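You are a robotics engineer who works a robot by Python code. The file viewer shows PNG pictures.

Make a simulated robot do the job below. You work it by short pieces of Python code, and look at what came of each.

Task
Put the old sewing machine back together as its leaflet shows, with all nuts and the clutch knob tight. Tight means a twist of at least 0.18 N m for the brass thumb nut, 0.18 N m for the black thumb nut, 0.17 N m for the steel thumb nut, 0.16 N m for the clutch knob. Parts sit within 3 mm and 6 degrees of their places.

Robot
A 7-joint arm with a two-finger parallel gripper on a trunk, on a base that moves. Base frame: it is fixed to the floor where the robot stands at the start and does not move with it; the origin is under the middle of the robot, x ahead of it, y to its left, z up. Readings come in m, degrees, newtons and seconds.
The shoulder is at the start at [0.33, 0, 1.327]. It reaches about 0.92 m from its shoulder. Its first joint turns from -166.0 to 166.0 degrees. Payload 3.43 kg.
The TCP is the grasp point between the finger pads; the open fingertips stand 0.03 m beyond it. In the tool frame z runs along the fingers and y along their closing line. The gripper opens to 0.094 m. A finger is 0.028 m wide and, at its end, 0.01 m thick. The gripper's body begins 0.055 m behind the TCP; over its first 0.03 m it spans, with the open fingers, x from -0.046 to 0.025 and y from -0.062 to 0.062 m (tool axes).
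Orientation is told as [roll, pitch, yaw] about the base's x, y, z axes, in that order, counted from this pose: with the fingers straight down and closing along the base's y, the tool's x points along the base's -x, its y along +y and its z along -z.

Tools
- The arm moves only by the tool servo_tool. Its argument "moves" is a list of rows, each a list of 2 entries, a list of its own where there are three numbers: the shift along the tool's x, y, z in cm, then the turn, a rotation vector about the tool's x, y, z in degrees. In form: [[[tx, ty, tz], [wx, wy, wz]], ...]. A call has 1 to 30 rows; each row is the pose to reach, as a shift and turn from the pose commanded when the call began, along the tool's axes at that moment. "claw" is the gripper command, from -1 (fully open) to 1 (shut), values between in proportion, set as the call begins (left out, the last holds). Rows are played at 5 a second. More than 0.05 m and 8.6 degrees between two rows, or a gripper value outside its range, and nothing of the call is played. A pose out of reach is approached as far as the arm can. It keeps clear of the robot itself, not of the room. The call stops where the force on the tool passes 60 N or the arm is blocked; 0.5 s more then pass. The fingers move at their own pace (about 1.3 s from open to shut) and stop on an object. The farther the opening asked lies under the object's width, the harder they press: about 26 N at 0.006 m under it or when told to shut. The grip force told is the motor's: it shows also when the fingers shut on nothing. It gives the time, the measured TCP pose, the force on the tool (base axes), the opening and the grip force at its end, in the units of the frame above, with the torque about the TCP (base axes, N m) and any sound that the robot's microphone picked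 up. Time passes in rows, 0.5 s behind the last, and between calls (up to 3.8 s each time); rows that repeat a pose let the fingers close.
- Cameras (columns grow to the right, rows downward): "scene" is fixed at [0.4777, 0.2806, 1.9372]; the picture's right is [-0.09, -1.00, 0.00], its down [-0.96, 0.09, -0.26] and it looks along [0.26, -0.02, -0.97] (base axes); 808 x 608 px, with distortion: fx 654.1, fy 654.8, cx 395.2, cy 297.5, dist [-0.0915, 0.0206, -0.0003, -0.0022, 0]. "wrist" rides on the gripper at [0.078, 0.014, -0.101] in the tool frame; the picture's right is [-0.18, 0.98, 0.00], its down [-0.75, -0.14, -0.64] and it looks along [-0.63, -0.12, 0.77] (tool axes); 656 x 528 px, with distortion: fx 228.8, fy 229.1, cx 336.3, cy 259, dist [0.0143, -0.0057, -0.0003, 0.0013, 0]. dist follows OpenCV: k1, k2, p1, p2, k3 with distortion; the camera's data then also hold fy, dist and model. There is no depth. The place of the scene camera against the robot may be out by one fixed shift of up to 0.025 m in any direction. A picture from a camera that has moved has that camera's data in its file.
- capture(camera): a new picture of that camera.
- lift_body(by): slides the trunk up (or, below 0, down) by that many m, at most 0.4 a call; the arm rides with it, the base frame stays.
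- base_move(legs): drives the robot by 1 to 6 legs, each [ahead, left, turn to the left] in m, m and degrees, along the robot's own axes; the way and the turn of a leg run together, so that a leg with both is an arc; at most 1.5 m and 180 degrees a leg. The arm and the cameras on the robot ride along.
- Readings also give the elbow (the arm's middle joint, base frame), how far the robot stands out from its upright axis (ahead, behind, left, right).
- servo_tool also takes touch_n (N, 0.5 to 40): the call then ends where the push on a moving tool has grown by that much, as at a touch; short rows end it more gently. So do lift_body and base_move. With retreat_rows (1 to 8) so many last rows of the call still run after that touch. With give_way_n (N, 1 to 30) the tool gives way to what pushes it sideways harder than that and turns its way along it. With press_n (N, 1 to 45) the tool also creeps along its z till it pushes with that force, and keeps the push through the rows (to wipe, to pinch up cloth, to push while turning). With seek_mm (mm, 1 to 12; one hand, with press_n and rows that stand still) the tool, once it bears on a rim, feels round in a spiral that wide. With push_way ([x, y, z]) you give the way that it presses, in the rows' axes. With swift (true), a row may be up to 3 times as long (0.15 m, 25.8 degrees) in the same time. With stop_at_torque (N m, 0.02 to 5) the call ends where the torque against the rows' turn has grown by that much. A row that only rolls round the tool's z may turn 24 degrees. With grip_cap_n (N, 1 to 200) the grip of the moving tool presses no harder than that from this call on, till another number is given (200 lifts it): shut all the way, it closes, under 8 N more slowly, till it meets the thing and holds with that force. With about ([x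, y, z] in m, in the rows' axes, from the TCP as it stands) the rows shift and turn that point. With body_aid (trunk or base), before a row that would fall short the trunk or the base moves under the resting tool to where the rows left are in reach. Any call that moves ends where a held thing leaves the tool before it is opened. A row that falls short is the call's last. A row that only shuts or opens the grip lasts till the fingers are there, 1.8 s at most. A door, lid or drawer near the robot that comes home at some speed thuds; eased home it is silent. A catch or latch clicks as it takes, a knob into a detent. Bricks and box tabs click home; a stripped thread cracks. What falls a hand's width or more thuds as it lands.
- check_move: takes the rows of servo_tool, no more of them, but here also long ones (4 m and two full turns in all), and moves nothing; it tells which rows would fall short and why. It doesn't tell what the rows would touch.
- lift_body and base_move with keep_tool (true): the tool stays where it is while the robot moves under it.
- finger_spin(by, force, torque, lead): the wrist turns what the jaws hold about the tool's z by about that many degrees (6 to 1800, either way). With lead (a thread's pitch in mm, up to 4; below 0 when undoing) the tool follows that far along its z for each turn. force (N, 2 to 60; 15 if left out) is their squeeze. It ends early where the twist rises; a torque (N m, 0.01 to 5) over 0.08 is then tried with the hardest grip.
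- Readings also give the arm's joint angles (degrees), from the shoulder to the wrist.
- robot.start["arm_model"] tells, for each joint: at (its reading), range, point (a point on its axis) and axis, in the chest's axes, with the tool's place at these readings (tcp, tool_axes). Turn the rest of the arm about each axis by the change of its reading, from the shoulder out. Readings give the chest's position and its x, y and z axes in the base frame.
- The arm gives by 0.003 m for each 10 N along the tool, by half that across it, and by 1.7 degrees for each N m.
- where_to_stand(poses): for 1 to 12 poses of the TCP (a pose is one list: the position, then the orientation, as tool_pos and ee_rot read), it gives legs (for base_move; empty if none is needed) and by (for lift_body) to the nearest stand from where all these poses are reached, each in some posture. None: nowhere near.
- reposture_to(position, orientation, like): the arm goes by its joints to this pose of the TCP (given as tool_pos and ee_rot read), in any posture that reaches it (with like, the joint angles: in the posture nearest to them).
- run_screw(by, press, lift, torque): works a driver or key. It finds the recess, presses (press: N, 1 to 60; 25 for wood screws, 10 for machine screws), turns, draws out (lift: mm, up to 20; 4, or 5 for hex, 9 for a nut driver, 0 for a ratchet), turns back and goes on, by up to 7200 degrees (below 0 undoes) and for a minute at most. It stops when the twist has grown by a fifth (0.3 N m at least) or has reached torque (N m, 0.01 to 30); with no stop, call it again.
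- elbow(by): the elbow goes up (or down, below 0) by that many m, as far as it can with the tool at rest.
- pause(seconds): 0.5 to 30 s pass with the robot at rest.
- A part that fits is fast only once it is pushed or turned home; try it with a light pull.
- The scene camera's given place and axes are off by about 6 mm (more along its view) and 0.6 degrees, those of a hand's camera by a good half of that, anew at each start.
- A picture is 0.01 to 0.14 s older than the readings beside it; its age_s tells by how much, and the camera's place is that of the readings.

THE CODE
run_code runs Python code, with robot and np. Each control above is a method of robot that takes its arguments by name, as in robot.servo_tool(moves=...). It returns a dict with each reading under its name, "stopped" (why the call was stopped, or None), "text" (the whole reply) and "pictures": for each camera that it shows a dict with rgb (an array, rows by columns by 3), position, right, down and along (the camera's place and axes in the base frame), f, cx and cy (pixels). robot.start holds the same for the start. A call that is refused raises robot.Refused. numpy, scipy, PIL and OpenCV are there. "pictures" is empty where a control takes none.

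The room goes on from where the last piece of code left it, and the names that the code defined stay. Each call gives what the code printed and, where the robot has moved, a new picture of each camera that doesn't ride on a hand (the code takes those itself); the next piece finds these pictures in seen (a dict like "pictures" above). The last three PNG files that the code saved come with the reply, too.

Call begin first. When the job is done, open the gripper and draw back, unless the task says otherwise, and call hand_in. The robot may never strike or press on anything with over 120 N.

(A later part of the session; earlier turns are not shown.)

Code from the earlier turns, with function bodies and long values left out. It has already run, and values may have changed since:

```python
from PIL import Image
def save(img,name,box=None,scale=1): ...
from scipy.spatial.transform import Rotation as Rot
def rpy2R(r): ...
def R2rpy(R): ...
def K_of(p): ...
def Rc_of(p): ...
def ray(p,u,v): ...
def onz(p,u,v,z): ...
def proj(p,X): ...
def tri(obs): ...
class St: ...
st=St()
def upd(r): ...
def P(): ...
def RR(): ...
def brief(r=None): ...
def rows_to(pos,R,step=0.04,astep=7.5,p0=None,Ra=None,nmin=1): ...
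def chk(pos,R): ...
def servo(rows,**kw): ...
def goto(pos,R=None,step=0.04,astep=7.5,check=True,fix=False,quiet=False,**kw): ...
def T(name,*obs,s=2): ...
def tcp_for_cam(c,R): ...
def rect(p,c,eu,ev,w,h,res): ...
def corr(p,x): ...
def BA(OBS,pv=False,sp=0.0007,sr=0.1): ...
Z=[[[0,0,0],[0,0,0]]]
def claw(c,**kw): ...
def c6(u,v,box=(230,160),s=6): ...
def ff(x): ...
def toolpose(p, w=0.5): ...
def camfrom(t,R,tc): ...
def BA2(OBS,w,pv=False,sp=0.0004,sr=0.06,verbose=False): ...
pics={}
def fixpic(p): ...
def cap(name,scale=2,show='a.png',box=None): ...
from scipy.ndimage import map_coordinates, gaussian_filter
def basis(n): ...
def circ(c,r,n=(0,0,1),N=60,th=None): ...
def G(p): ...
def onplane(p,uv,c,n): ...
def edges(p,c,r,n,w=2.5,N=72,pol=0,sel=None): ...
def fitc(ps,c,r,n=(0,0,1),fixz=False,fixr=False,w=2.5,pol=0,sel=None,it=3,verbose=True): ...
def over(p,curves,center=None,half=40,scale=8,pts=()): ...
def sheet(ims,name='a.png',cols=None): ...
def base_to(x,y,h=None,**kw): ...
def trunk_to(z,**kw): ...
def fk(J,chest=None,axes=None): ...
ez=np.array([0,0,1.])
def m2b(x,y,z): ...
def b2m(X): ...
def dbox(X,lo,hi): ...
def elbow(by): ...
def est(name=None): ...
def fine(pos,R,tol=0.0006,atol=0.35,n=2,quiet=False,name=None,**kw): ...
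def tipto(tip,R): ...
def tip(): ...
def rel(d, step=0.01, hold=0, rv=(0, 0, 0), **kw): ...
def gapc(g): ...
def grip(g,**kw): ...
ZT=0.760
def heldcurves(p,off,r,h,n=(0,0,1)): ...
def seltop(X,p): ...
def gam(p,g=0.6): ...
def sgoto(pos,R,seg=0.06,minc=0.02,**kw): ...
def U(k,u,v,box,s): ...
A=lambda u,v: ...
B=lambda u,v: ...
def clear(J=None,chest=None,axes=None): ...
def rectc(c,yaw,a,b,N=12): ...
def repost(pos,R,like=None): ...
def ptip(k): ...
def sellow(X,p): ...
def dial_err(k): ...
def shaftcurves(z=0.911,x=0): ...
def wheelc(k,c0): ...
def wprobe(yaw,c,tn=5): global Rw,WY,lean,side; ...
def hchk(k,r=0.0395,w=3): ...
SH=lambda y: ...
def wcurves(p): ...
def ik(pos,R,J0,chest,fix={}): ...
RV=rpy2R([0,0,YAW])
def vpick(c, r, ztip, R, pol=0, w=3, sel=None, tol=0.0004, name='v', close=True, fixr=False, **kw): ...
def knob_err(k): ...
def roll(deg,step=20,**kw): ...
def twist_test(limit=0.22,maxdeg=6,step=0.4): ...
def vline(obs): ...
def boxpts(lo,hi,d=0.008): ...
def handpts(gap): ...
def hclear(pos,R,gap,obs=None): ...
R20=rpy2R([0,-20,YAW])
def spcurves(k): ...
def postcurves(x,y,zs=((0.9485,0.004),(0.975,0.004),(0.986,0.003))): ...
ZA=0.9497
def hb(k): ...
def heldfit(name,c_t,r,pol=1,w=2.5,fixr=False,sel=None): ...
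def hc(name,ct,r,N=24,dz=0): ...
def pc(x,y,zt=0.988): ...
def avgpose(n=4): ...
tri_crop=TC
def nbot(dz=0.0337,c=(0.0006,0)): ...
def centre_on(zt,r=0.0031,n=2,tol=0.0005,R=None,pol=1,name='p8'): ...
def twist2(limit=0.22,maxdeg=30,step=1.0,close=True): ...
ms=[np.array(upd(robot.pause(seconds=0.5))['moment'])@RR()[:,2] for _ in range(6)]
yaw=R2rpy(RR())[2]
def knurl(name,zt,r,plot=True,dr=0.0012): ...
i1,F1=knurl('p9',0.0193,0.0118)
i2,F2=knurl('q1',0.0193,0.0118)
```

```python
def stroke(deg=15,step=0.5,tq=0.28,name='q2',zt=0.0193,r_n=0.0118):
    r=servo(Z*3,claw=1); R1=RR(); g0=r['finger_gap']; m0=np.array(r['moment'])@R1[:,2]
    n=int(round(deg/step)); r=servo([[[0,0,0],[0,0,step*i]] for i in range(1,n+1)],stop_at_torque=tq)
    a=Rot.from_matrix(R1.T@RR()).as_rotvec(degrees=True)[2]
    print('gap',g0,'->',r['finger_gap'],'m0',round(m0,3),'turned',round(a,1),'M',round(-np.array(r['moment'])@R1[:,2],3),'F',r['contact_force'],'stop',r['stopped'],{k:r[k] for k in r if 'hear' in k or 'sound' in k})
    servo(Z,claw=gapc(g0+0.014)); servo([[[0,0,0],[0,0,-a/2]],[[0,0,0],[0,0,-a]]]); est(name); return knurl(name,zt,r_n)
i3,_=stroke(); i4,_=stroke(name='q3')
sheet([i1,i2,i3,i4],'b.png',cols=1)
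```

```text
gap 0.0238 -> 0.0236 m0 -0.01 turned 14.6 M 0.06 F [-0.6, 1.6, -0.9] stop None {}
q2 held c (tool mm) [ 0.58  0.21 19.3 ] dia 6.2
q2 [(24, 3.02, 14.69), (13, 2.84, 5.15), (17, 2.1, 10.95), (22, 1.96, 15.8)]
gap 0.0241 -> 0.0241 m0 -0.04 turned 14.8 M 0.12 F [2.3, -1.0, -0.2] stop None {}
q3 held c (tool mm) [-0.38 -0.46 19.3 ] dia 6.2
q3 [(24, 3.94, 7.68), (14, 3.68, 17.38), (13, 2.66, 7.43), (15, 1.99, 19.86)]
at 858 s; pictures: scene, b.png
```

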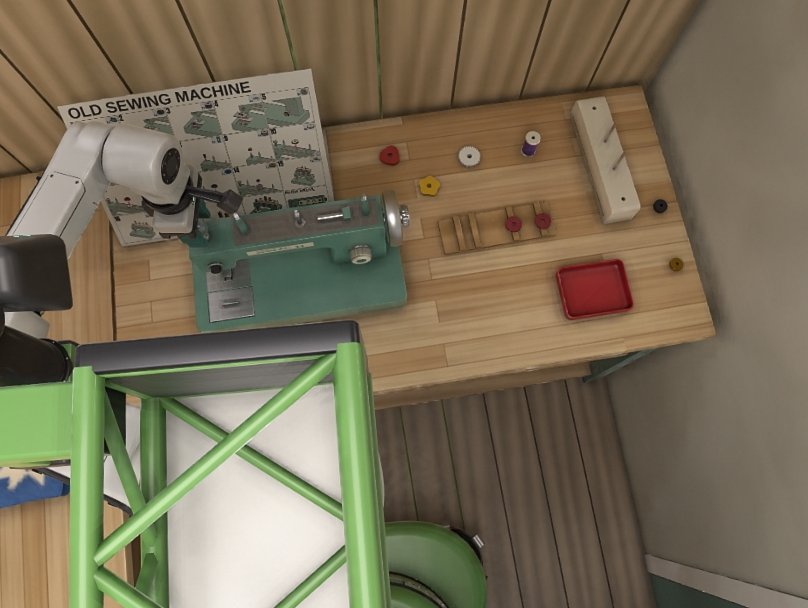

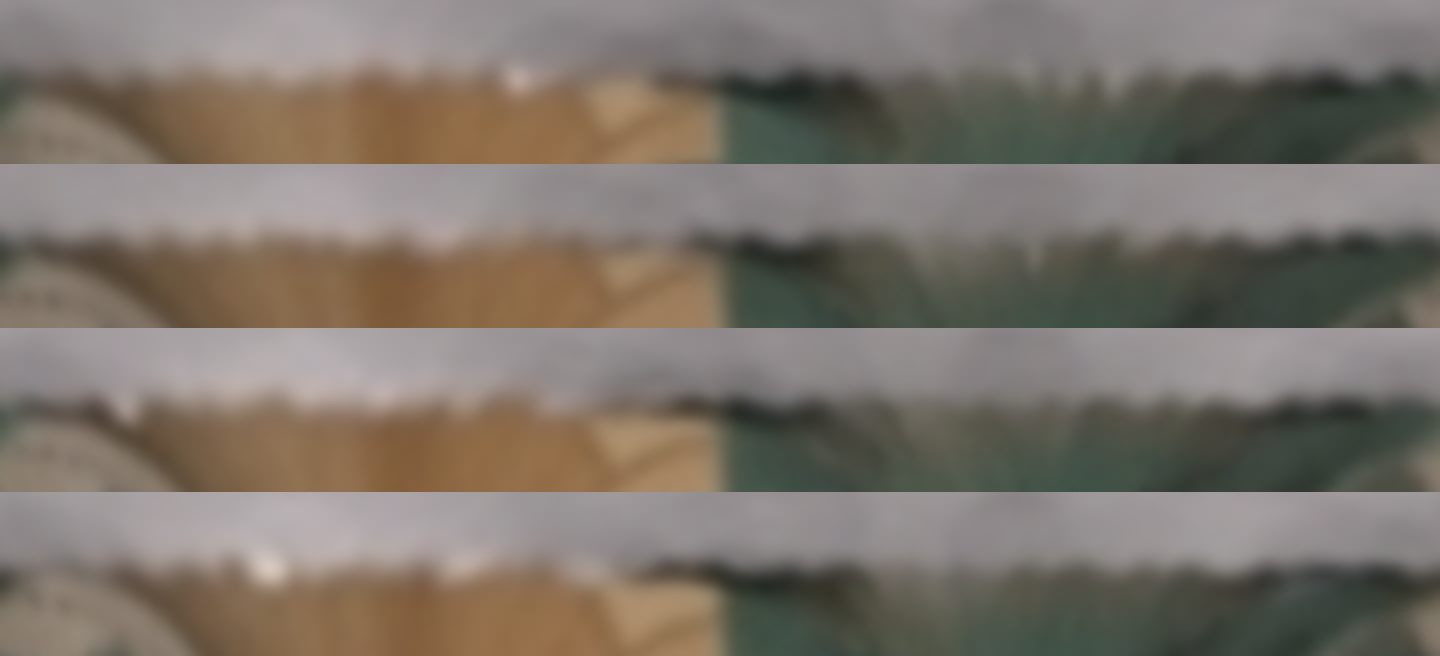

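```python
yaw=R2rpy(RR())[2]; roll(yaw-98,step=10)
centre_on(0.0193)
r=servo(Z*3,claw=1); brief(r)
for i in range(3):
    R1=RR(); r=servo([[[0,0,0],[0,0,0.5*i]] for i in range(1,31)],stop_at_torque=0.28 if i==0 else max(0.05,0.28-mlast))
    mlast=-np.array(r['moment'])@R1[:,2]
    print('turned',round(Rot.from_matrix(R1.T@RR()).as_rotvec(degrees=True)[2],1),'M',round(mlast,3),'gap',r['finger_gap'],'F',r['contact_force'],r['stopped'])
    if r['stopped'] or r['finger_gap']>0.0232: break
print(r['text'])
```

```text
t=859.1 pos=[0.8641, 0.5523, 1.0131] rot=[0.2, -0.2, 98.0] F=[-0.1, 0.7, -0.4] M=[-0.01, -0.03, -0.01] gap=0.0381 grip=0.2 J=[-76.3, 74.5, 100.1, 95.1, -73.4, -81.9, -119.5] elb=[0.575, 0.6924, 1.2768] | joints allow a turn about the tool's z of: [150.0, -70.0]
p8 held c (tool mm) [-0.84 -0.24 19.3 ] dia 6.16
p8 held c (tool mm) [-0.59 -0.34 19.3 ] dia 6.13
p8 held c (tool mm) [ 0.98  0.39 19.3 ] dia 6.16
[0.8654 0.5527 1.0136] [ 0.17 -0.18 97.88]
t=862.0 pos=[0.8641, 0.5528, 1.0136] rot=[0.3, -0.2, 97.8] F=[-2.4, -0.5, 0.4] M=[0.02, 0.02, -0.01] gap=0.0224 grip=26.2 J=[-76.3, 74.5, 100.1, 94.8, -73.5, -82.0, -119.1] elb=[0.5748, 0.6967, 1.2755] | mean force: [-0.58, 0.0, 0.12] | joints allow a turn about the tool's z of: [150.0, -70.0]
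turned 4.2 M -0.02 gap 0.0224 F [-1.0, -0.5, 1.0] stopped in row 9: the torque grew by the amount asked; the commanded pose is now the measured one
time_s: 865.4
tool_pos: [0.8641, 0.5529, 1.0136]
ee_rot: [0.3, -0.2, 93.6]
contact_force: [-1.0, -0.5, 1.0]
moment: [-0.01, 0.02, -0.02]
finger_gap: 0.0224
grip_force: 26.3
joint angles: [-76.2, 74.7, 100.2, 94.8, -73.6, -81.8, -114.9]
elbow: [0.5737, 0.6964, 1.2801]
joints allow a turn about the tool's z of: [150.0, -80.0]
trunk travel left (down, up): [-0.577, 0.033]
robot x, y, heading: [0.1235, 0.3594, -0.0]
stands out: [0.81, 0.45, 0.41, 0.308]
chest position: [0.4538, 0.358, 1.3826]
chest axes: [[1.0, 0.0003, -0.0001], [-0.0003, 1.0, -0.0001], [0.0001, 0.0001, 1.0]]
stopped in row 9: the torque grew by the amount asked; the commanded pose is now the measured one
at 865 s; pictures: scene
```

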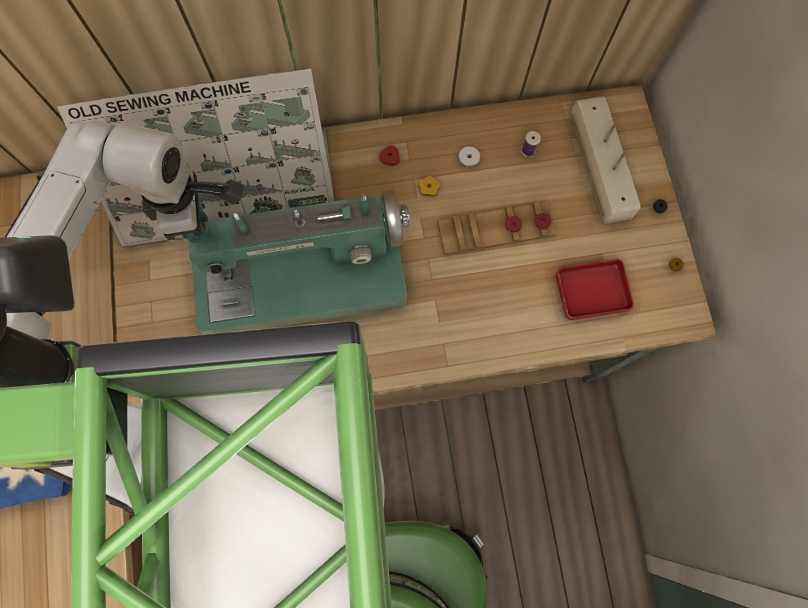

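```python
grip(0.045)
rel([0,0,0.06],step=0.015)
yaw=R2rpy(RR())[2]; roll(yaw-3.5,step=20)
servo(Z,claw=-1)
CP=np.array([0.8745,0.3985,0.993])
sgoto([CP[0],CP[1],1.075],RV); est('c0')
goto([CP[0]+0.06,CP[1],1.07],RV); est('c1')
goto([CP[0]+0.03,CP[1]+0.04,1.07],RV); est('c2')
goto([CP[0]+0.03,CP[1]-0.05,1.07],RV); est('c3')
print(clear())
def cpc(x,y,zt=0.993): return [circ([x,y,zt],0.003,N=16),circ([x,y,0.98],0.004,N=16),circ([x,y,ZA+0.004],0.009,N=20)]
sheet([over(k,cpc(CP[0],CP[1]),center=[CP[0],CP[1],0.975],half=30,scale=8) for k in ['c0','c1','c2','c3']],cols=2)
save(pics['c0']['rgb'],'b.png',scale=2)
```

```text
t=866.4 pos=[0.8629, 0.5533, 1.0125] rot=[0.3, -0.2, 93.6] F=[-0.1, 0.3, -0.6] M=[0.03, 0.0, -0.05] gap=0.0454 grip=0.0 J=[-76.2, 74.7, 100.2, 94.7, -73.6, -81.8, -114.8] elb=[0.5737, 0.6964, 1.2801] | mean force: [-0.58, -0.01, 0.61] | joints allow a turn about the tool's z of: [150.0, -80.0]
t=867.6 pos=[0.8641, 0.5523, 1.0716] rot=[0.2, -0.2, 93.6] F=[0.8, -0.7, -0.1] M=[0.02, 0.01, 0.02] gap=0.0454 grip=0.1 J=[-76.6, 78.9, 95.9, 98.3, -78.1, -86.2, -116.4] elb=[0.5729, 0.7056, 1.3094] | joints allow a turn about the tool's z of: [70.0, -60.0]
t=869.0 pos=[0.8649, 0.5532, 1.0729] rot=[-0.1, 0.3, 3.6] F=[-0.2, 0.0, 0.1] M=[0.01, 0.0, 0.01] gap=0.0454 grip=0.0 J=[-76.5, 80.7, 97.6, 98.2, -79.8, -84.2, -26.4] elb=[0.5742, 0.7053, 1.318] | joints allow a turn about the tool's z of: [40.0, -160.0]
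t=872.6 pos=[0.8729, 0.3981, 1.0761] rot=[-0.2, -0.2, 3.3] F=[-0.4, -0.6, -0.3] M=[-0.01, 0.02, -0.01] gap=0.0941 grip=0.1 J=[-60.2, 79.3, 96.0, 105.6, -78.1, -86.8, -49.6] elb=[0.6682, 0.6576, 1.305] | joints allow a turn about the tool's z of: [80.0, -130.0]
{'mach': 0.136, 'leaf': 0.162, 'back': 0.183, 'right': 0.655, 'table': 0.396}
t=873.4 pos=[0.9372, 0.3995, 1.0705] rot=[0.1, 0.0, 3.2] F=[0.0, 0.4, 0.7] M=[-0.01, 0.02, -0.01] gap=0.0941 grip=0.0 J=[-53.4, 78.9, 94.6, 91.8, -78.7, -86.0, -42.5] elb=[0.7008, 0.6286, 1.306] | joints allow a turn about the tool's z of: [160.0, -140.0]
t=874.2 pos=[0.9021, 0.4364, 1.0689] rot=[0.0, 0.1, 3.6] F=[0.3, -1.2, 0.2] M=[0.02, 0.01, 0.03] gap=0.0941 grip=0.0 J=[-61.4, 78.6, 95.5, 98.2, -77.8, -86.2, -41.4] elb=[0.6606, 0.6558, 1.3036] | joints allow a turn about the tool's z of: [100.0, -140.0]
t=875.2 pos=[0.9049, 0.3498, 1.0708] rot=[0.2, -0.1, 3.8] F=[-0.1, 0.3, 0.4] M=[0.0, -0.02, 0.0] gap=0.0941 grip=0.0 J=[-50.8, 77.8, 94.9, 99.0, -77.1, -87.3, -52.8] elb=[0.7114, 0.6177, 1.2996] | joints allow a turn about the tool's z of: [170.0, -130.0]
{'mach': 0.131, 'leaf': 0.143, 'back': 0.153, 'right': 0.627, 'table': 0.39}
at 875 s; pictures: scene, a.png, b.png
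```

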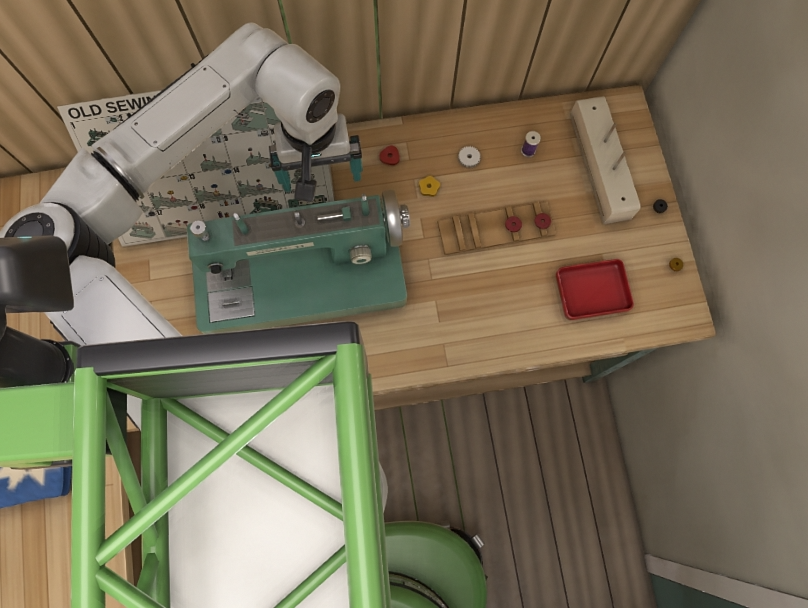

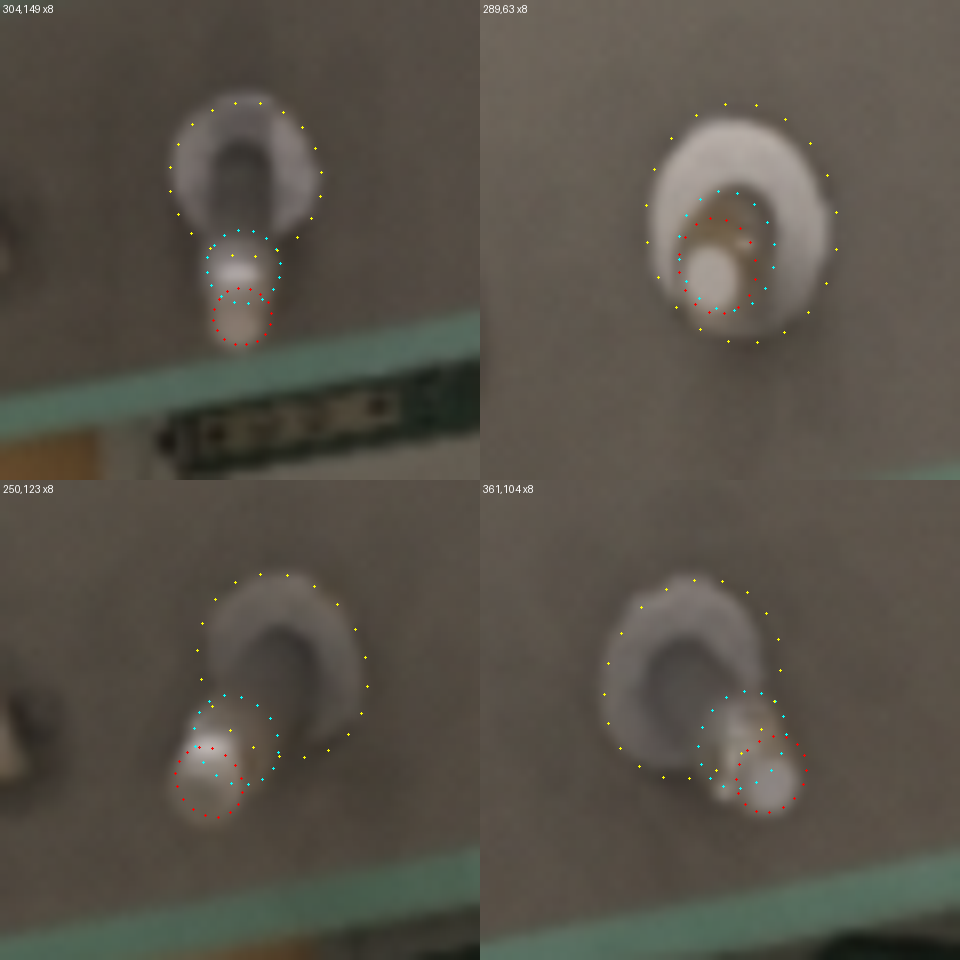

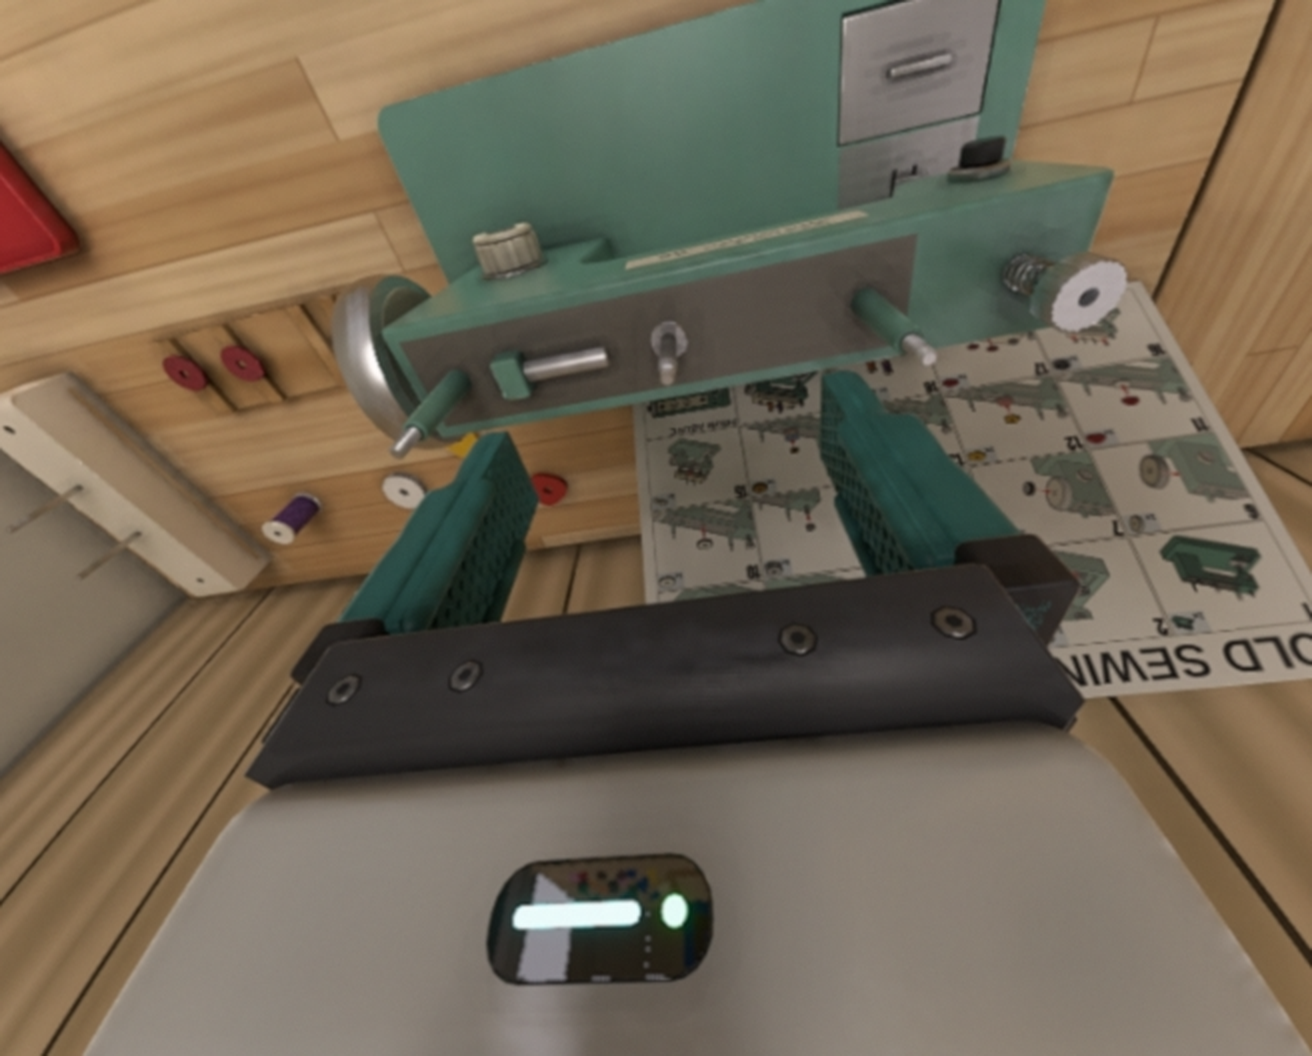

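```python
X1=tri_crop([('c0',304,149,238,327),('c1',289,63,232,279),('c2',250,123,206,315),('c3',361,104,291,304)])
X2=tri_crop([('c0',304,149,242,172),('c1',289,63,260,228),('c2',250,123,283,187),('c3',361,104,207,198)])
PL=np.array([0.8684,0.488,1.018]); PRr=np.array([0.8804,0.2912,1.018])
def ppc(X): return [circ(X,0.003,N=16),circ([X[0],X[1],1.003],0.005,N=16),circ([X[0],X[1],ZA],0.005,N=20)]
sheet([over(k,ppc(X),center=[X[0],X[1],1.0],half=40,scale=5) for X in [PL,PRr] for k in ['c0','c1','c2','c3']],cols=4)
```

```text
[0.8751 0.3981 0.9942] res px [ 0.2   0.04  0.18 -0.13 -0.18 -0.14 -0.19  0.24]
[0.8746 0.3982 0.9514] res px [ 0.18  0.49 -0.05 -0.16  0.14 -0.36 -0.24  0.09]
at 875 s; pictures: a.png
```

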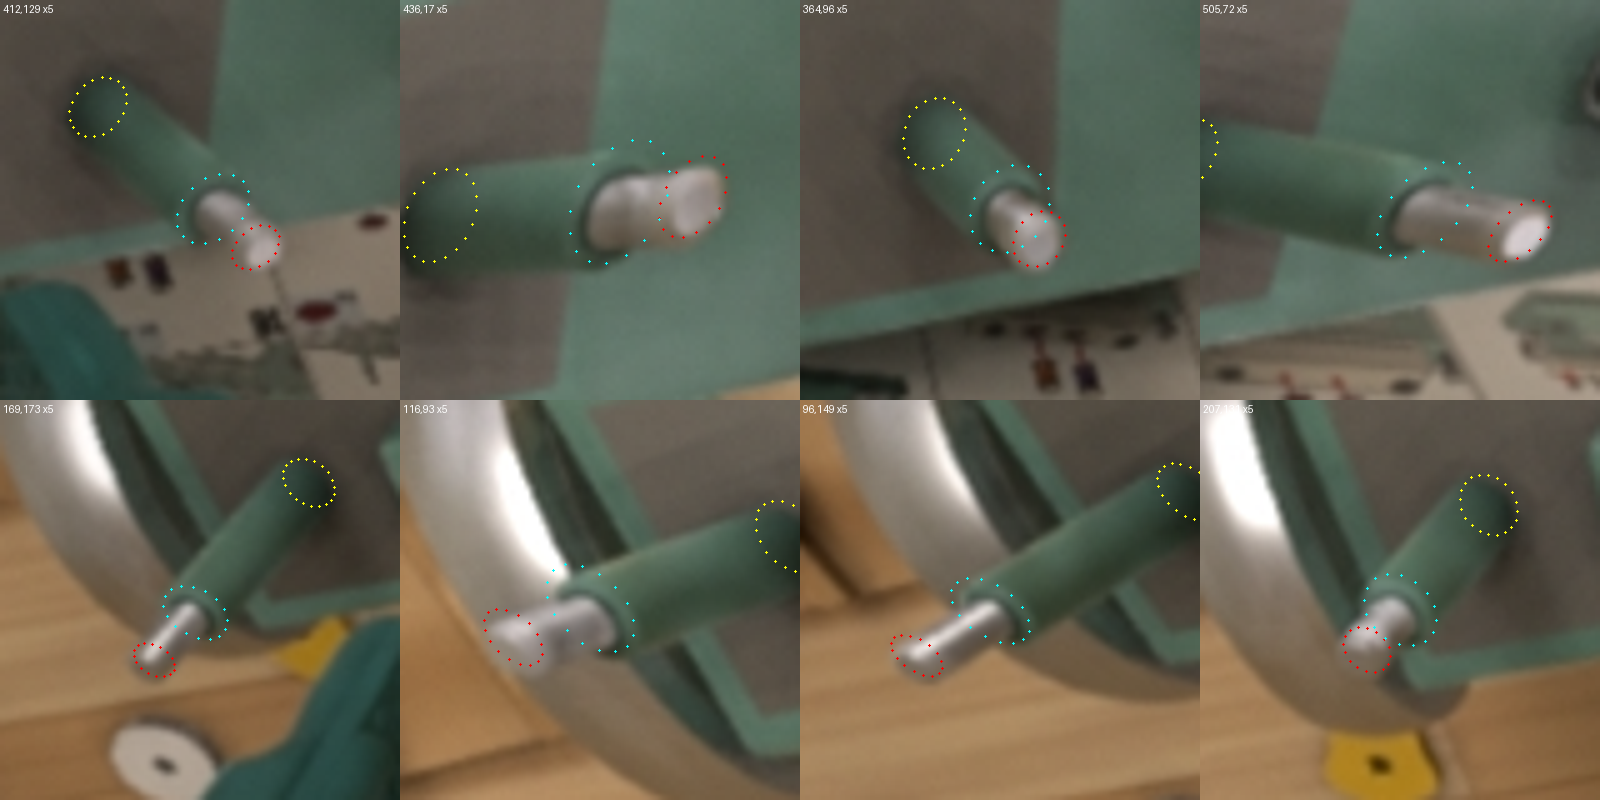

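```python
CP=np.array([0.8749,0.3982,0.994])
sgoto([0.84,0.33,1.12],RV)
base_to(0.19,0.13)
for X in [[1.0608,0.0779,0.791],[1.0787,0.235,0.791],[1.0049,0.1643,0.791],[CP[0],CP[1],0.98]]:
    c=robot.check_move(moves=rows_to(np.array(X),RV,step=0.1,astep=20)); print(X,c['text'])
sgoto([1.0608,0.0779,0.92],RV); est('g0')
save(pics['g0']['rgb'],'b.png',scale=2)
```

```text
t=877.0 pos=[0.8392, 0.3313, 1.1197] rot=[-0.4, 0.0, 3.3] F=[0.3, -0.1, -0.3] M=[-0.03, 0.0, 0.04] gap=0.0941 grip=0.0 J=[-53.6, 80.4, 91.9, 114.1, -80.7, -91.9, -63.6] elb=[0.7004, 0.6303, 1.3206] | joints allow a turn about the tool's z of: [60.0, -110.0]
{'mach': 0.182, 'leaf': 0.221, 'back': 0.214, 'right': 0.616, 'table': 0.439}
t=879.1 pos=[0.9077, 0.099, 1.1202] rot=[-0.4, 0.1, 3.3] F=[-0.1, 0.6, 0.7] M=[0.0, 0.0, 0.01] gap=0.0941 grip=0.1 J=[-53.6, 80.4, 91.9, 113.9, -80.8, -91.8, -63.5] elb=[0.7664, 0.3996, 1.3171]
[0.1921, 0.1315, -0.2] [0.5211, 0.1276, 1.381] [0.819, 0.45, 0.345, 0.328]
[1.0608, 0.0779, 0.791] every row is in reach
[1.0787, 0.235, 0.791] every row is in reach
[1.0049, 0.1643, 0.791] every row is in reach
[0.8749, 0.3982, 0.98] every row is in reach
t=882.3 pos=[1.03, 0.0831, 0.9612] rot=[0.0, 0.2, 3.2] F=[-0.4, 0.4, 0.4] M=[-0.04, -0.03, -0.01] gap=0.0941 grip=0.1 J=[-39.3, 69.2, 97.8, 77.6, -71.0, -78.6, -44.9] elb=[0.811, 0.3159, 1.2446] | joints allow a turn about the tool's z of: [220.0, -160.0]
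Traceback (most recent call last):
  File "code130", line 6, in <module>
    sgoto([1.0608,0.0779,0.92],RV); est('g0')
    ~~~~~^^^^^^^^^^^^^^^^^^^^^^^^^
  File "code42", line 13, in sgoto
    if i<n and any(c[k]<last[k] and 2*c[k]-last[k]<minc for k in c): brief(); raise RuntimeError('clearance '+str(c))
                                                                              ^^^^^^^^^^^^^^^^^^^^^^^^^^^^^^^^^^^^^^^
RuntimeError: clearance {'mach': 0.118, 'leaf': 0.141, 'back': 0.048, 'right': 0.352, 'table': 0.282}
at 882 s; pictures: scene
```

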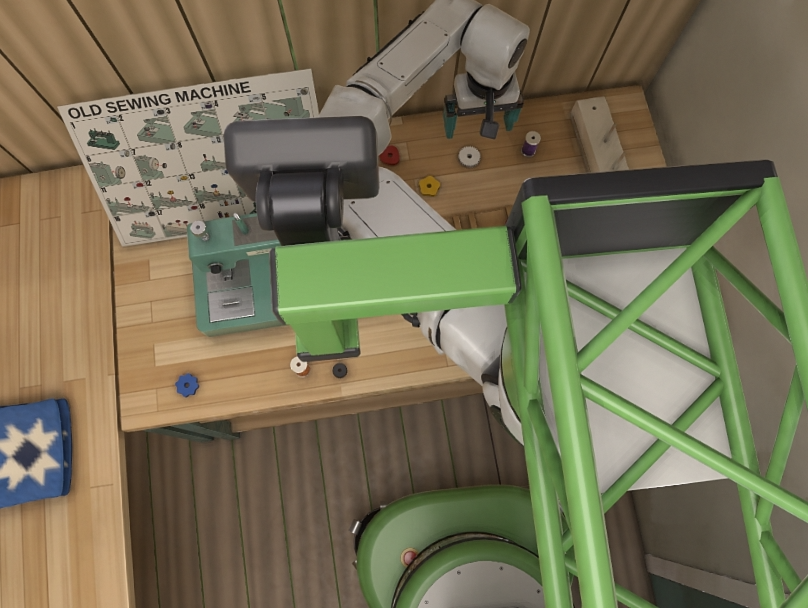

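```python
print(R2rpy(R20))
```

```text
[  0.  -20.    3.5]
at 882 s; pictures: none, as the robot has not moved
```

```python
J0=st.r['joint angles']; ch_=np.array(st.r['chest position'])
for nm,X in [('white',[1.0608,0.0779,0.762]),('red',[1.0787,0.235,0.762]),('yellow',[1.0049,0.1643,0.762])]:
    for pit in (0,-6,-10):
        for yw in (3.5,):
            R=rpy2R([0,pit,yw]); out=[]
            for j2 in (50,60,70):
                J,e=ik(tipto(X,R),R,J0,ch_,fix={1:j2}); c=clear(J,ch_,np.eye(3)); out.append((round(e,1),c['mach'],c['leaf'],c['back']))
            print(nm,pit,out)
```

```text
white 0 [(0.0, 0.023, 0.112, 0.037), (0.0, 0.053, 0.112, 0.033), (0.0, 0.095, 0.139, 0.036)]
white -6 [(0.0, 0.011, 0.107, 0.055), (0.0, 0.043, 0.106, 0.051), (0.0, 0.088, 0.131, 0.05)]
white -10 [(0.0, 0.006, 0.107, 0.068), (0.0, 0.039, 0.104, 0.062), (0.0, 0.085, 0.128, 0.06)]
red 0 [(0.0, -0.006, 0.008, 0.033), (0.0, 0.031, 0.006, 0.03), (0.0, 0.067, 0.011, 0.034)]
red -6 [(0.0, -0.007, 0.002, 0.05), (0.0, 0.026, -0.001, 0.046), (0.0, 0.057, 0.006, 0.049)]
red -10 [(0.0, -0.013, 0.002, 0.063), (0.0, 0.018, -0.002, 0.058), (0.0, 0.05, 0.004, 0.058)]
yellow 0 [(0.0, -0.019, 0.058, 0.086), (0.0, 0.011, 0.052, 0.081), (0.0, 0.03, 0.058, 0.08)]
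yellow -6 [(0.0, -0.023, 0.065, 0.106), (0.0, 0.003, 0.059, 0.1), (0.0, 0.015, 0.062, 0.097)]
yellow -10 [(0.0, -0.027, 0.071, 0.12), (0.0, -0.002, 0.065, 0.113), (0.0, 0.006, 0.068, 0.108)]
at 882 s; pictures: none, as the robot has not moved
```

```python
R5=rpy2R([0,-5,3.5])
cg=np.array([1.0608,0.0779,0.768])
sgoto(tipto([1.045,0.078,0.87],R5),R5); elbow(0.05); est('g0')
sgoto(tipto([cg[0],cg[1],0.815],R5),R5,minc=0.01); est('g1')
goto(tipto([cg[0]-0.02,cg[1]-0.035,0.82],R5),R5); est('g2')
goto(tipto([cg[0]-0.02,cg[1]+0.035,0.82],R5),R5); est('g3'); print(clear())
ks=['g0','g1','g2','g3']
sheet([over(k,[circ(cg,0.004,N=16),circ(cg,0.02,N=24)],half=40,scale=6) for k in ks],cols=2)
save(pics['g3']['rgb'],'b.png',scale=2)
```

```text
t=883.6 pos=[1.0438, 0.0776, 0.8994] rot=[-0.3, -4.7, 3.5] F=[-1.1, -0.7, -0.5] M=[0.0, -0.01, -0.02] gap=0.0941 grip=0.1 J=[-37.1, 64.6, 100.2, 71.4, -64.9, -69.7, -44.4] elb=[0.8084, 0.3009, 1.2157] | joints allow a turn about the tool's z of: [220.0, -160.0]
{'mach': 0.079, 'leaf': 0.117, 'back': 0.053, 'right': 0.347, 'table': 0.219}
t=884.7 pos=[1.0439, 0.0779, 0.8993] rot=[-0.3, -5.0, 3.6] F=[0.1, -0.2, 0.0] M=[-0.03, -0.02, -0.01] gap=0.0941 grip=0.1 J=[-33.3, 74.0, 114.1, 70.7, -77.6, -59.1, -48.3] elb=[0.8357, 0.2923, 1.2662]
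{'mach': 0.121, 'leaf': 0.142, 'back': 0.051, 'right': 0.347, 'table': 0.219}
t=885.5 pos=[1.0585, 0.0763, 0.8455] rot=[0.3, -4.9, 3.6] F=[0.8, 0.0, -0.3] M=[-0.05, 0.02, -0.01] gap=0.0941 grip=0.1 J=[-28.8, 68.4, 114.5, 58.5, -78.2, -55.1, -42.4] elb=[0.8334, 0.2627, 1.2275] | joints allow a turn about the tool's z of: [210.0, -130.0]
{'mach': 0.087, 'leaf': 0.12, 'back': 0.042, 'right': 0.343, 'table': 0.165}
t=886.2 pos=[1.0369, 0.0455, 0.8494] rot=[0.3, -5.0, 3.2] F=[0.7, -0.5, -0.5] M=[-0.02, 0.0, -0.02] gap=0.0941 grip=0.0 J=[-27.4, 68.8, 114.8, 63.9, -75.1, -56.2, -49.6] elb=[0.8392, 0.2553, 1.2299] | joints allow a turn about the tool's z of: [220.0, -150.0]
t=887.0 pos=[1.0375, 0.1121, 0.8492] rot=[-0.3, -5.1, 3.4] F=[0.3, -0.5, -0.5] M=[0.0, 0.01, -0.03] gap=0.0941 grip=0.1 J=[-35.8, 69.6, 116.4, 65.6, -76.4, -54.5, -43.0] elb=[0.8148, 0.3024, 1.2332] | joints allow a turn about the tool's z of: [210.0, -130.0]
{'mach': 0.08, 'leaf': 0.106, 'back': 0.06, 'right': 0.381, 'table': 0.168}
at 887 s; pictures: scene, a.png, b.png
```

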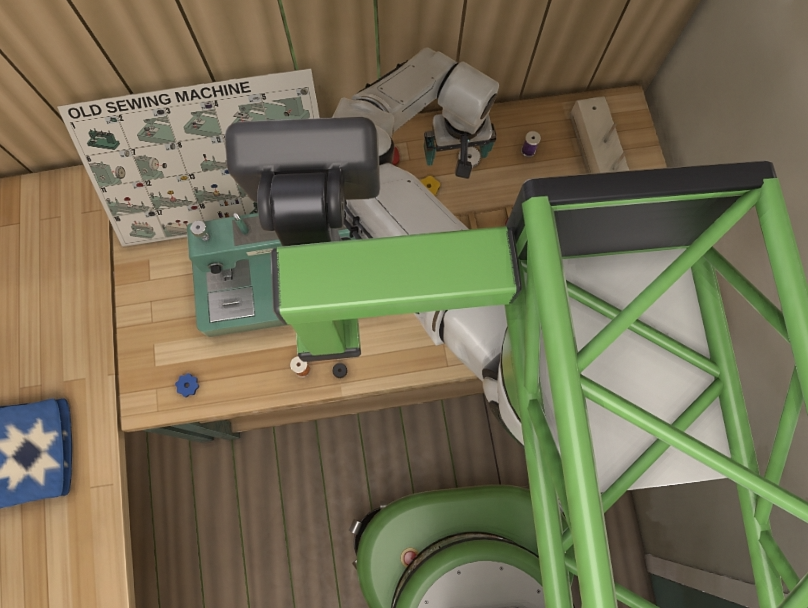

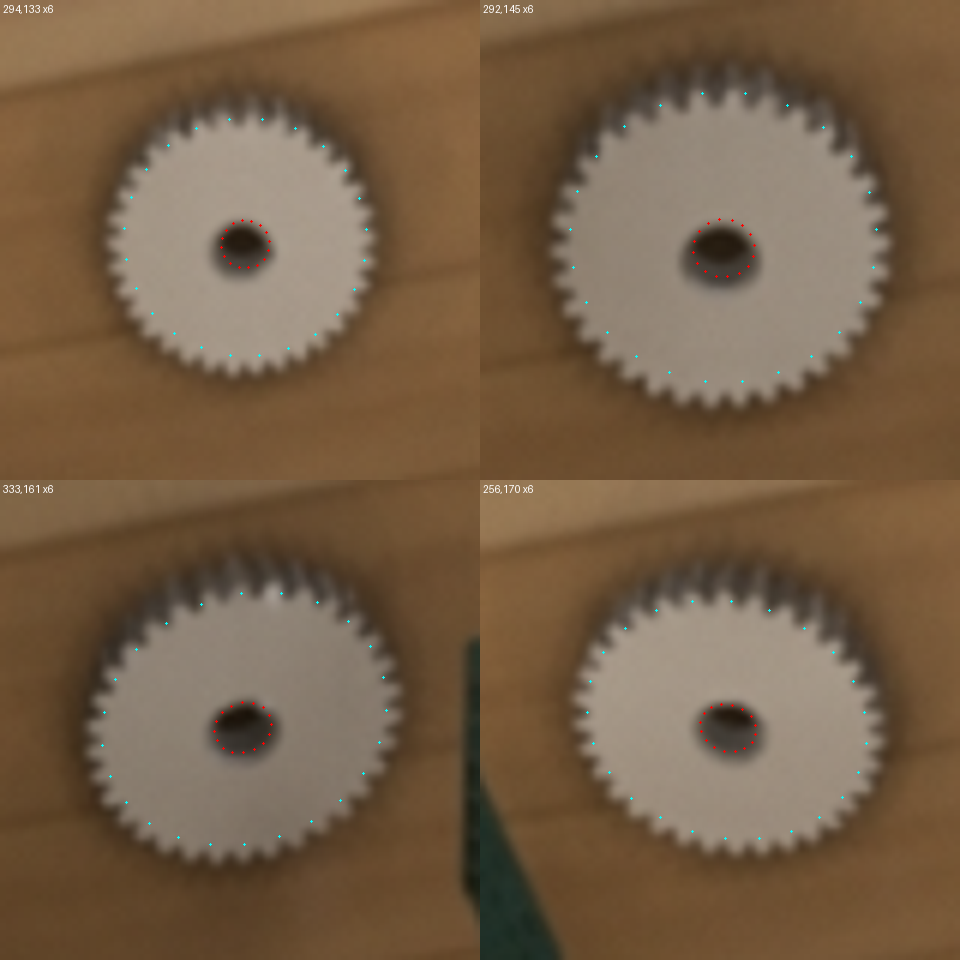

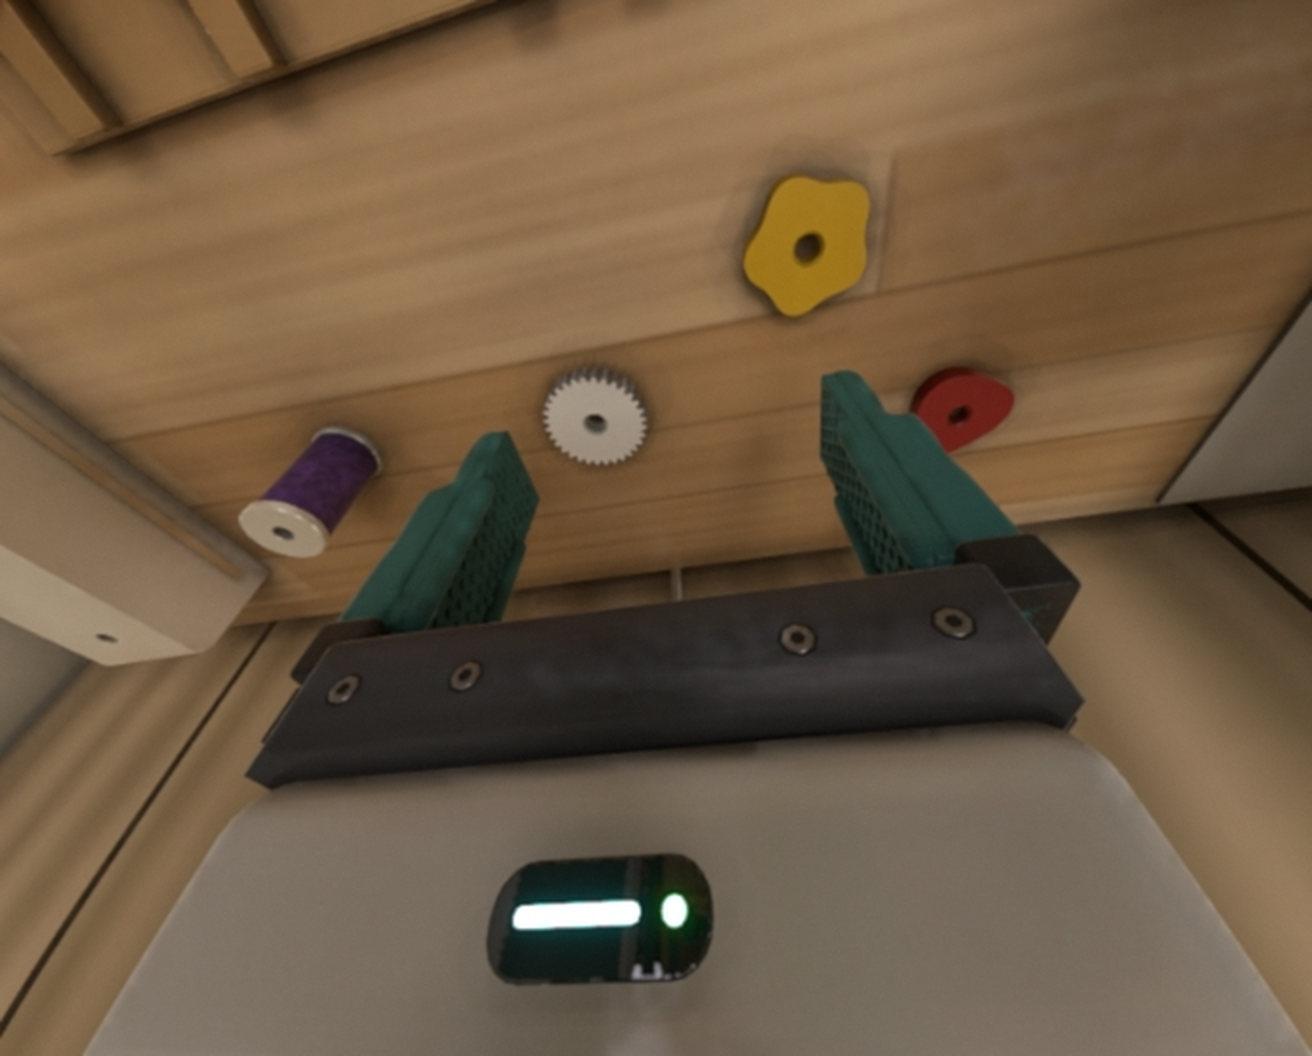

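```python
cg,rg=fitc(ks,cg+[0.001,0,0],0.005,pol=1,w=2.5)
fitc(ks,cg,0.0215,pol=-1,w=2.5,fixz=True)
sheet([over(k,[circ(cg,rg,N=16),circ(cg,0.0225,N=24),circ([cg[0],cg[1],ZT],0.0225,N=24)],center=cg,half=40,scale=6) for k in ks],cols=2)
rodc=m2b(np.array([0,-0.05,0.96]))
sheet([over(k,[np.array([m2b(np.array([0,y,0.96])) for y in np.arange(-0.09,0.001,0.01)])],center=rodc,half=50,scale=5) for k in ['c0','c1','c2','c3']],'b.png',cols=2)
```

```text
c [1.0623 0.0777 0.7667] dia 9.27 med res 0.34 [72, 66, 72, 72]
c [1.0624 0.0775 0.7667] dia 43.98 med res 0.42 [61, 56, 55, 60]
Traceback (most recent call last):
  File "code134", line 4, in <module>
    rodc=m2b(np.array([0,-0.05,0.96]))
TypeError: m2b() missing 2 required positional arguments: 'y' and 'z'
at 887 s; pictures: a.png
```

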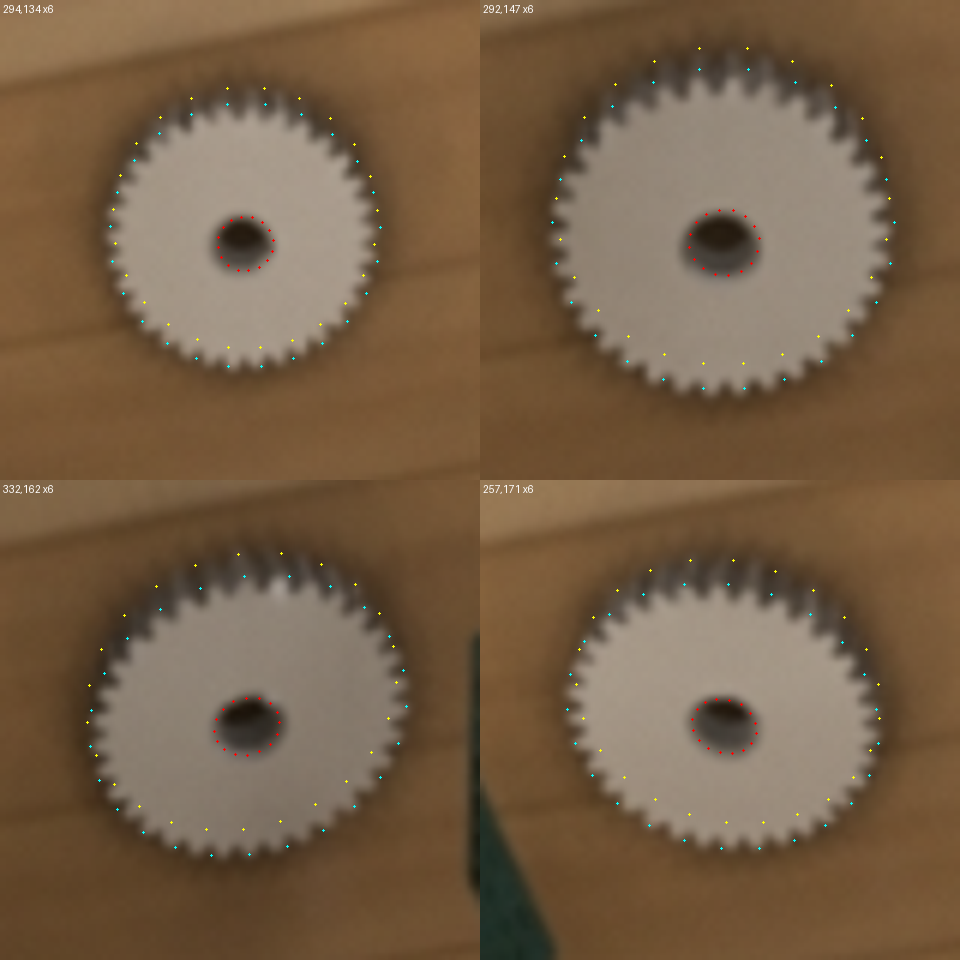

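```python
rodc=m2b(0,-0.05,0.96)
sheet([over(k,[np.array([m2b(0,y,0.96) for y in np.arange(-0.09,0.001,0.01)])],center=rodc,half=50,scale=5) for k in ['c0','c1','c2','c3']],'b.png',cols=2)
```

```text
at 887 s; pictures: b.png
```

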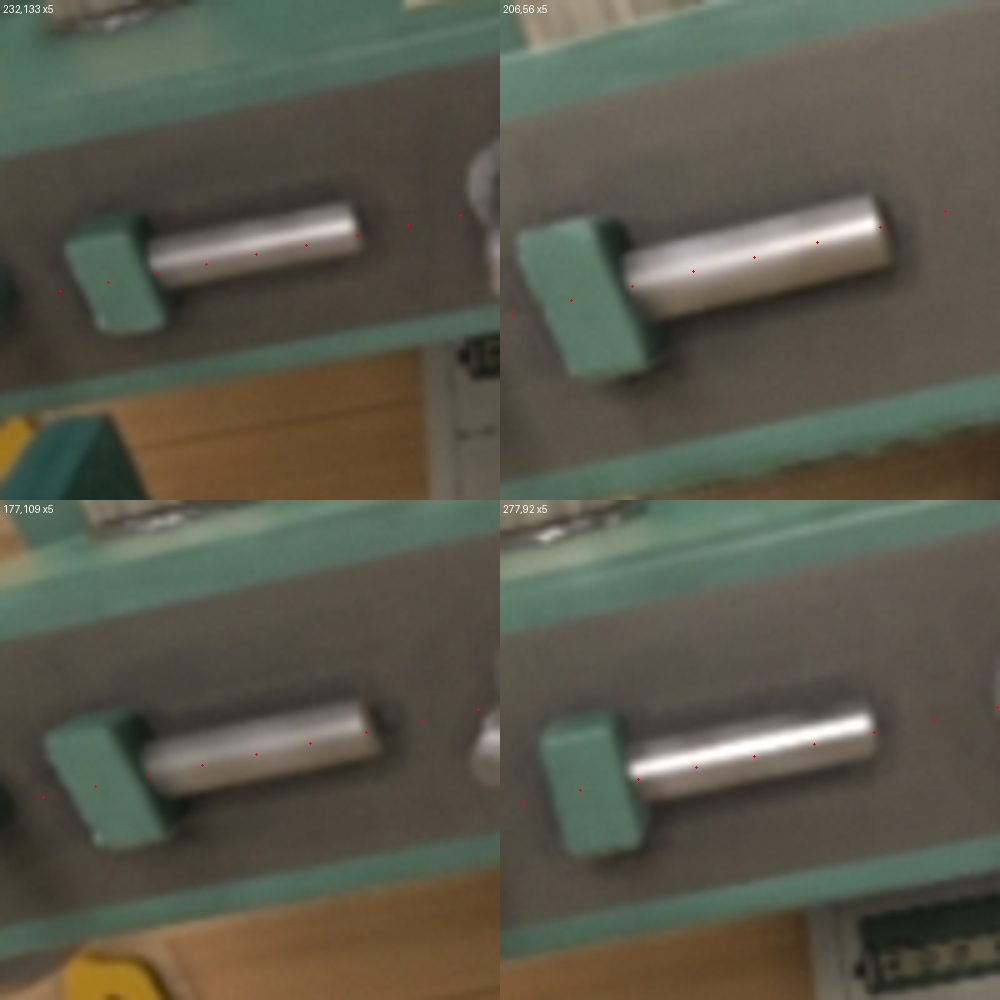

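```python
cg=np.array([1.0622,0.0777,0.768])
def pick_disc(c,rh,R,ztip,gap,zhi=0.012,name='v',pol=1,w=2.5,cap_n=None):
    c=np.array(c,float)
    goto(tipto([c[0],c[1],ztip+zhi+0.02],R),R,claw=gapc(gap),quiet=True)
    fine(tipto([c[0],c[1],ztip+zhi],R),R,n=0,name=name)
    cc,rr=fitc([name],c,rh,fixz=True,w=w,pol=pol)
    e=np.array([cc[0],cc[1],ztip])-ptip(name); print('e',(e*1000).round(1))
    r=rel(e,step=0.002,hold=2,touch_n=3)
    if r['stopped']: raise RuntimeError('touch')
    est(name); cc,rr=fitc([name],cc,rh,fixz=True,w=w,pol=pol); e=np.array([cc[0],cc[1],ztip])-ptip(name); print('e',(e*1000).round(1))
    if abs(e[2])>0.0008 or np.linalg.norm(e[:2])>0.0015:
        r=rel(e*0.9,step=0.002,hold=2,touch_n=3)
        est(name); cc,rr=fitc([name],cc,rh,fixz=True,w=w,pol=pol); e=np.array([cc[0],cc[1],ztip])-ptip(name); print('e',(e*1000).round(1))
    return cc
def close_measure(cc,rh,name='v',pol=1,w=2.5,**kw):
    r=servo(Z*2,claw=1,**kw); brief(r); est(name); p=pics[name]
    c0=np.array(cc); c0=c0-p['R'][:,1]*((c0-p['tcp'])@p['R'][:,1])
    cc,rr=fitc([name],c0,rh,fixz=True,w=w,pol=pol)
    h={'c':p['R'].T@(cc-p['tcp']),'n':p['R'].T@ez,'r':rr,'b':p['R'].T@(np.array([cc[0],cc[1],ZT])-p['tcp'])}; print({k:np.round(v,4) for k,v in h.items()}); return h
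def hcirc(name,h,r,key='c',N=24):
    p=pics[name]; return circ(p['tcp']+p['R']@h[key],r,n=p['R']@h['n'],N=N)
cc=pick_disc(cg,0.0049,R5,0.763,0.062)
hg=close_measure(cc,0.0049)
rel([-0.003,0,0.03],step=0.01); est('v2')
sheet([over(k,[hcirc(k,hg,0.0049),hcirc(k,hg,0.0225),hcirc(k,hg,0.0225,'b')],half=55,scale=6) for k in ['v','v2']])
```

```text
fine: err mm [-0.23 -0.6  19.87] deg [-0.27  0.06 -0.12] J [-27.5, 65.5, 113.7, 53.8, -78.5, -53.3, -39.3] F [-0.9, 0.5, -0.3] {'mach': 0.07, 'leaf': 0.113, 'back': 0.044, 'right': 0.343, 'table': 0.143}
c [1.0613 0.0779 0.768 ] dia 8.92 med res 0.15 [72]
e [ -0.6   0.9 -31.9]
t=891.7 pos=[1.06, 0.0788, 0.7937] rot=[-0.3, -5.1, 3.4] F=[0.6, 0.5, -0.3] M=[0.01, 0.01, -0.02] gap=0.0622 grip=0.1 J=[-25.2, 61.5, 112.1, 46.5, -78.5, -51.1, -34.9] elb=[0.8213, 0.2329, 1.1929] | mean force: [0.24, -0.17, 0.08] | joints allow a turn about the tool's z of: [200.0, -140.0]
c [1.0613 0.0773 0.768 ] dia 8.97 med res 0.12 [64]
e [-1.8 -0.8 -0.5]
t=892.5 pos=[1.0577, 0.0775, 0.7931] rot=[-0.3, -5.1, 3.4] F=[-0.4, 1.3, 0.3] M=[0.02, -0.03, 0.02] gap=0.0622 grip=0.0 J=[-25.4, 61.5, 112.3, 47.1, -78.2, -51.0, -35.4] elb=[0.8218, 0.2315, 1.191] | mean force: [-0.06, 0.01, -0.07] | joints allow a turn about the tool's z of: [200.0, -140.0]
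c [1.0621 0.0771 0.768 ] dia 10.49 med res 0.07 [53]
e [ 1.  -0.1  0. ]
t=894.0 pos=[1.0575, 0.078, 0.7927] rot=[-0.2, -5.1, 3.4] F=[-0.4, -0.1, -0.8] M=[-0.01, -0.03, 0.0] gap=0.0411 grip=26.3 J=[-25.5, 61.4, 112.3, 47.0, -78.1, -51.1, -35.4] elb=[0.8218, 0.2315, 1.191] | mean force: [-0.01, -0.02, -0.22] | joints allow a turn about the tool's z of: [200.0, -140.0]
c [1.0625 0.0776 0.768 ] dia 10.47 med res 0.07 [56]
{'c': array([-0.0021, -0.0001,  0.0247]), 'n': array([-0.087 , -0.0042, -0.9962]), 'r': 0.0052, 'b': array([-0.0014, -0.0001,  0.0327])}
t=895.4 pos=[1.0561, 0.0789, 0.8228] rot=[-0.2, -5.0, 3.4] F=[-0.3, -0.2, -0.4] M=[-0.02, -0.02, 0.0] gap=0.0411 grip=26.3 J=[-27.9, 65.8, 114.8, 54.8, -78.6, -52.7, -40.1] elb=[0.8286, 0.2525, 1.2154] | joints allow a turn about the tool's z of: [210.0, -130.0]
at 895 s; pictures: scene, a.png
```

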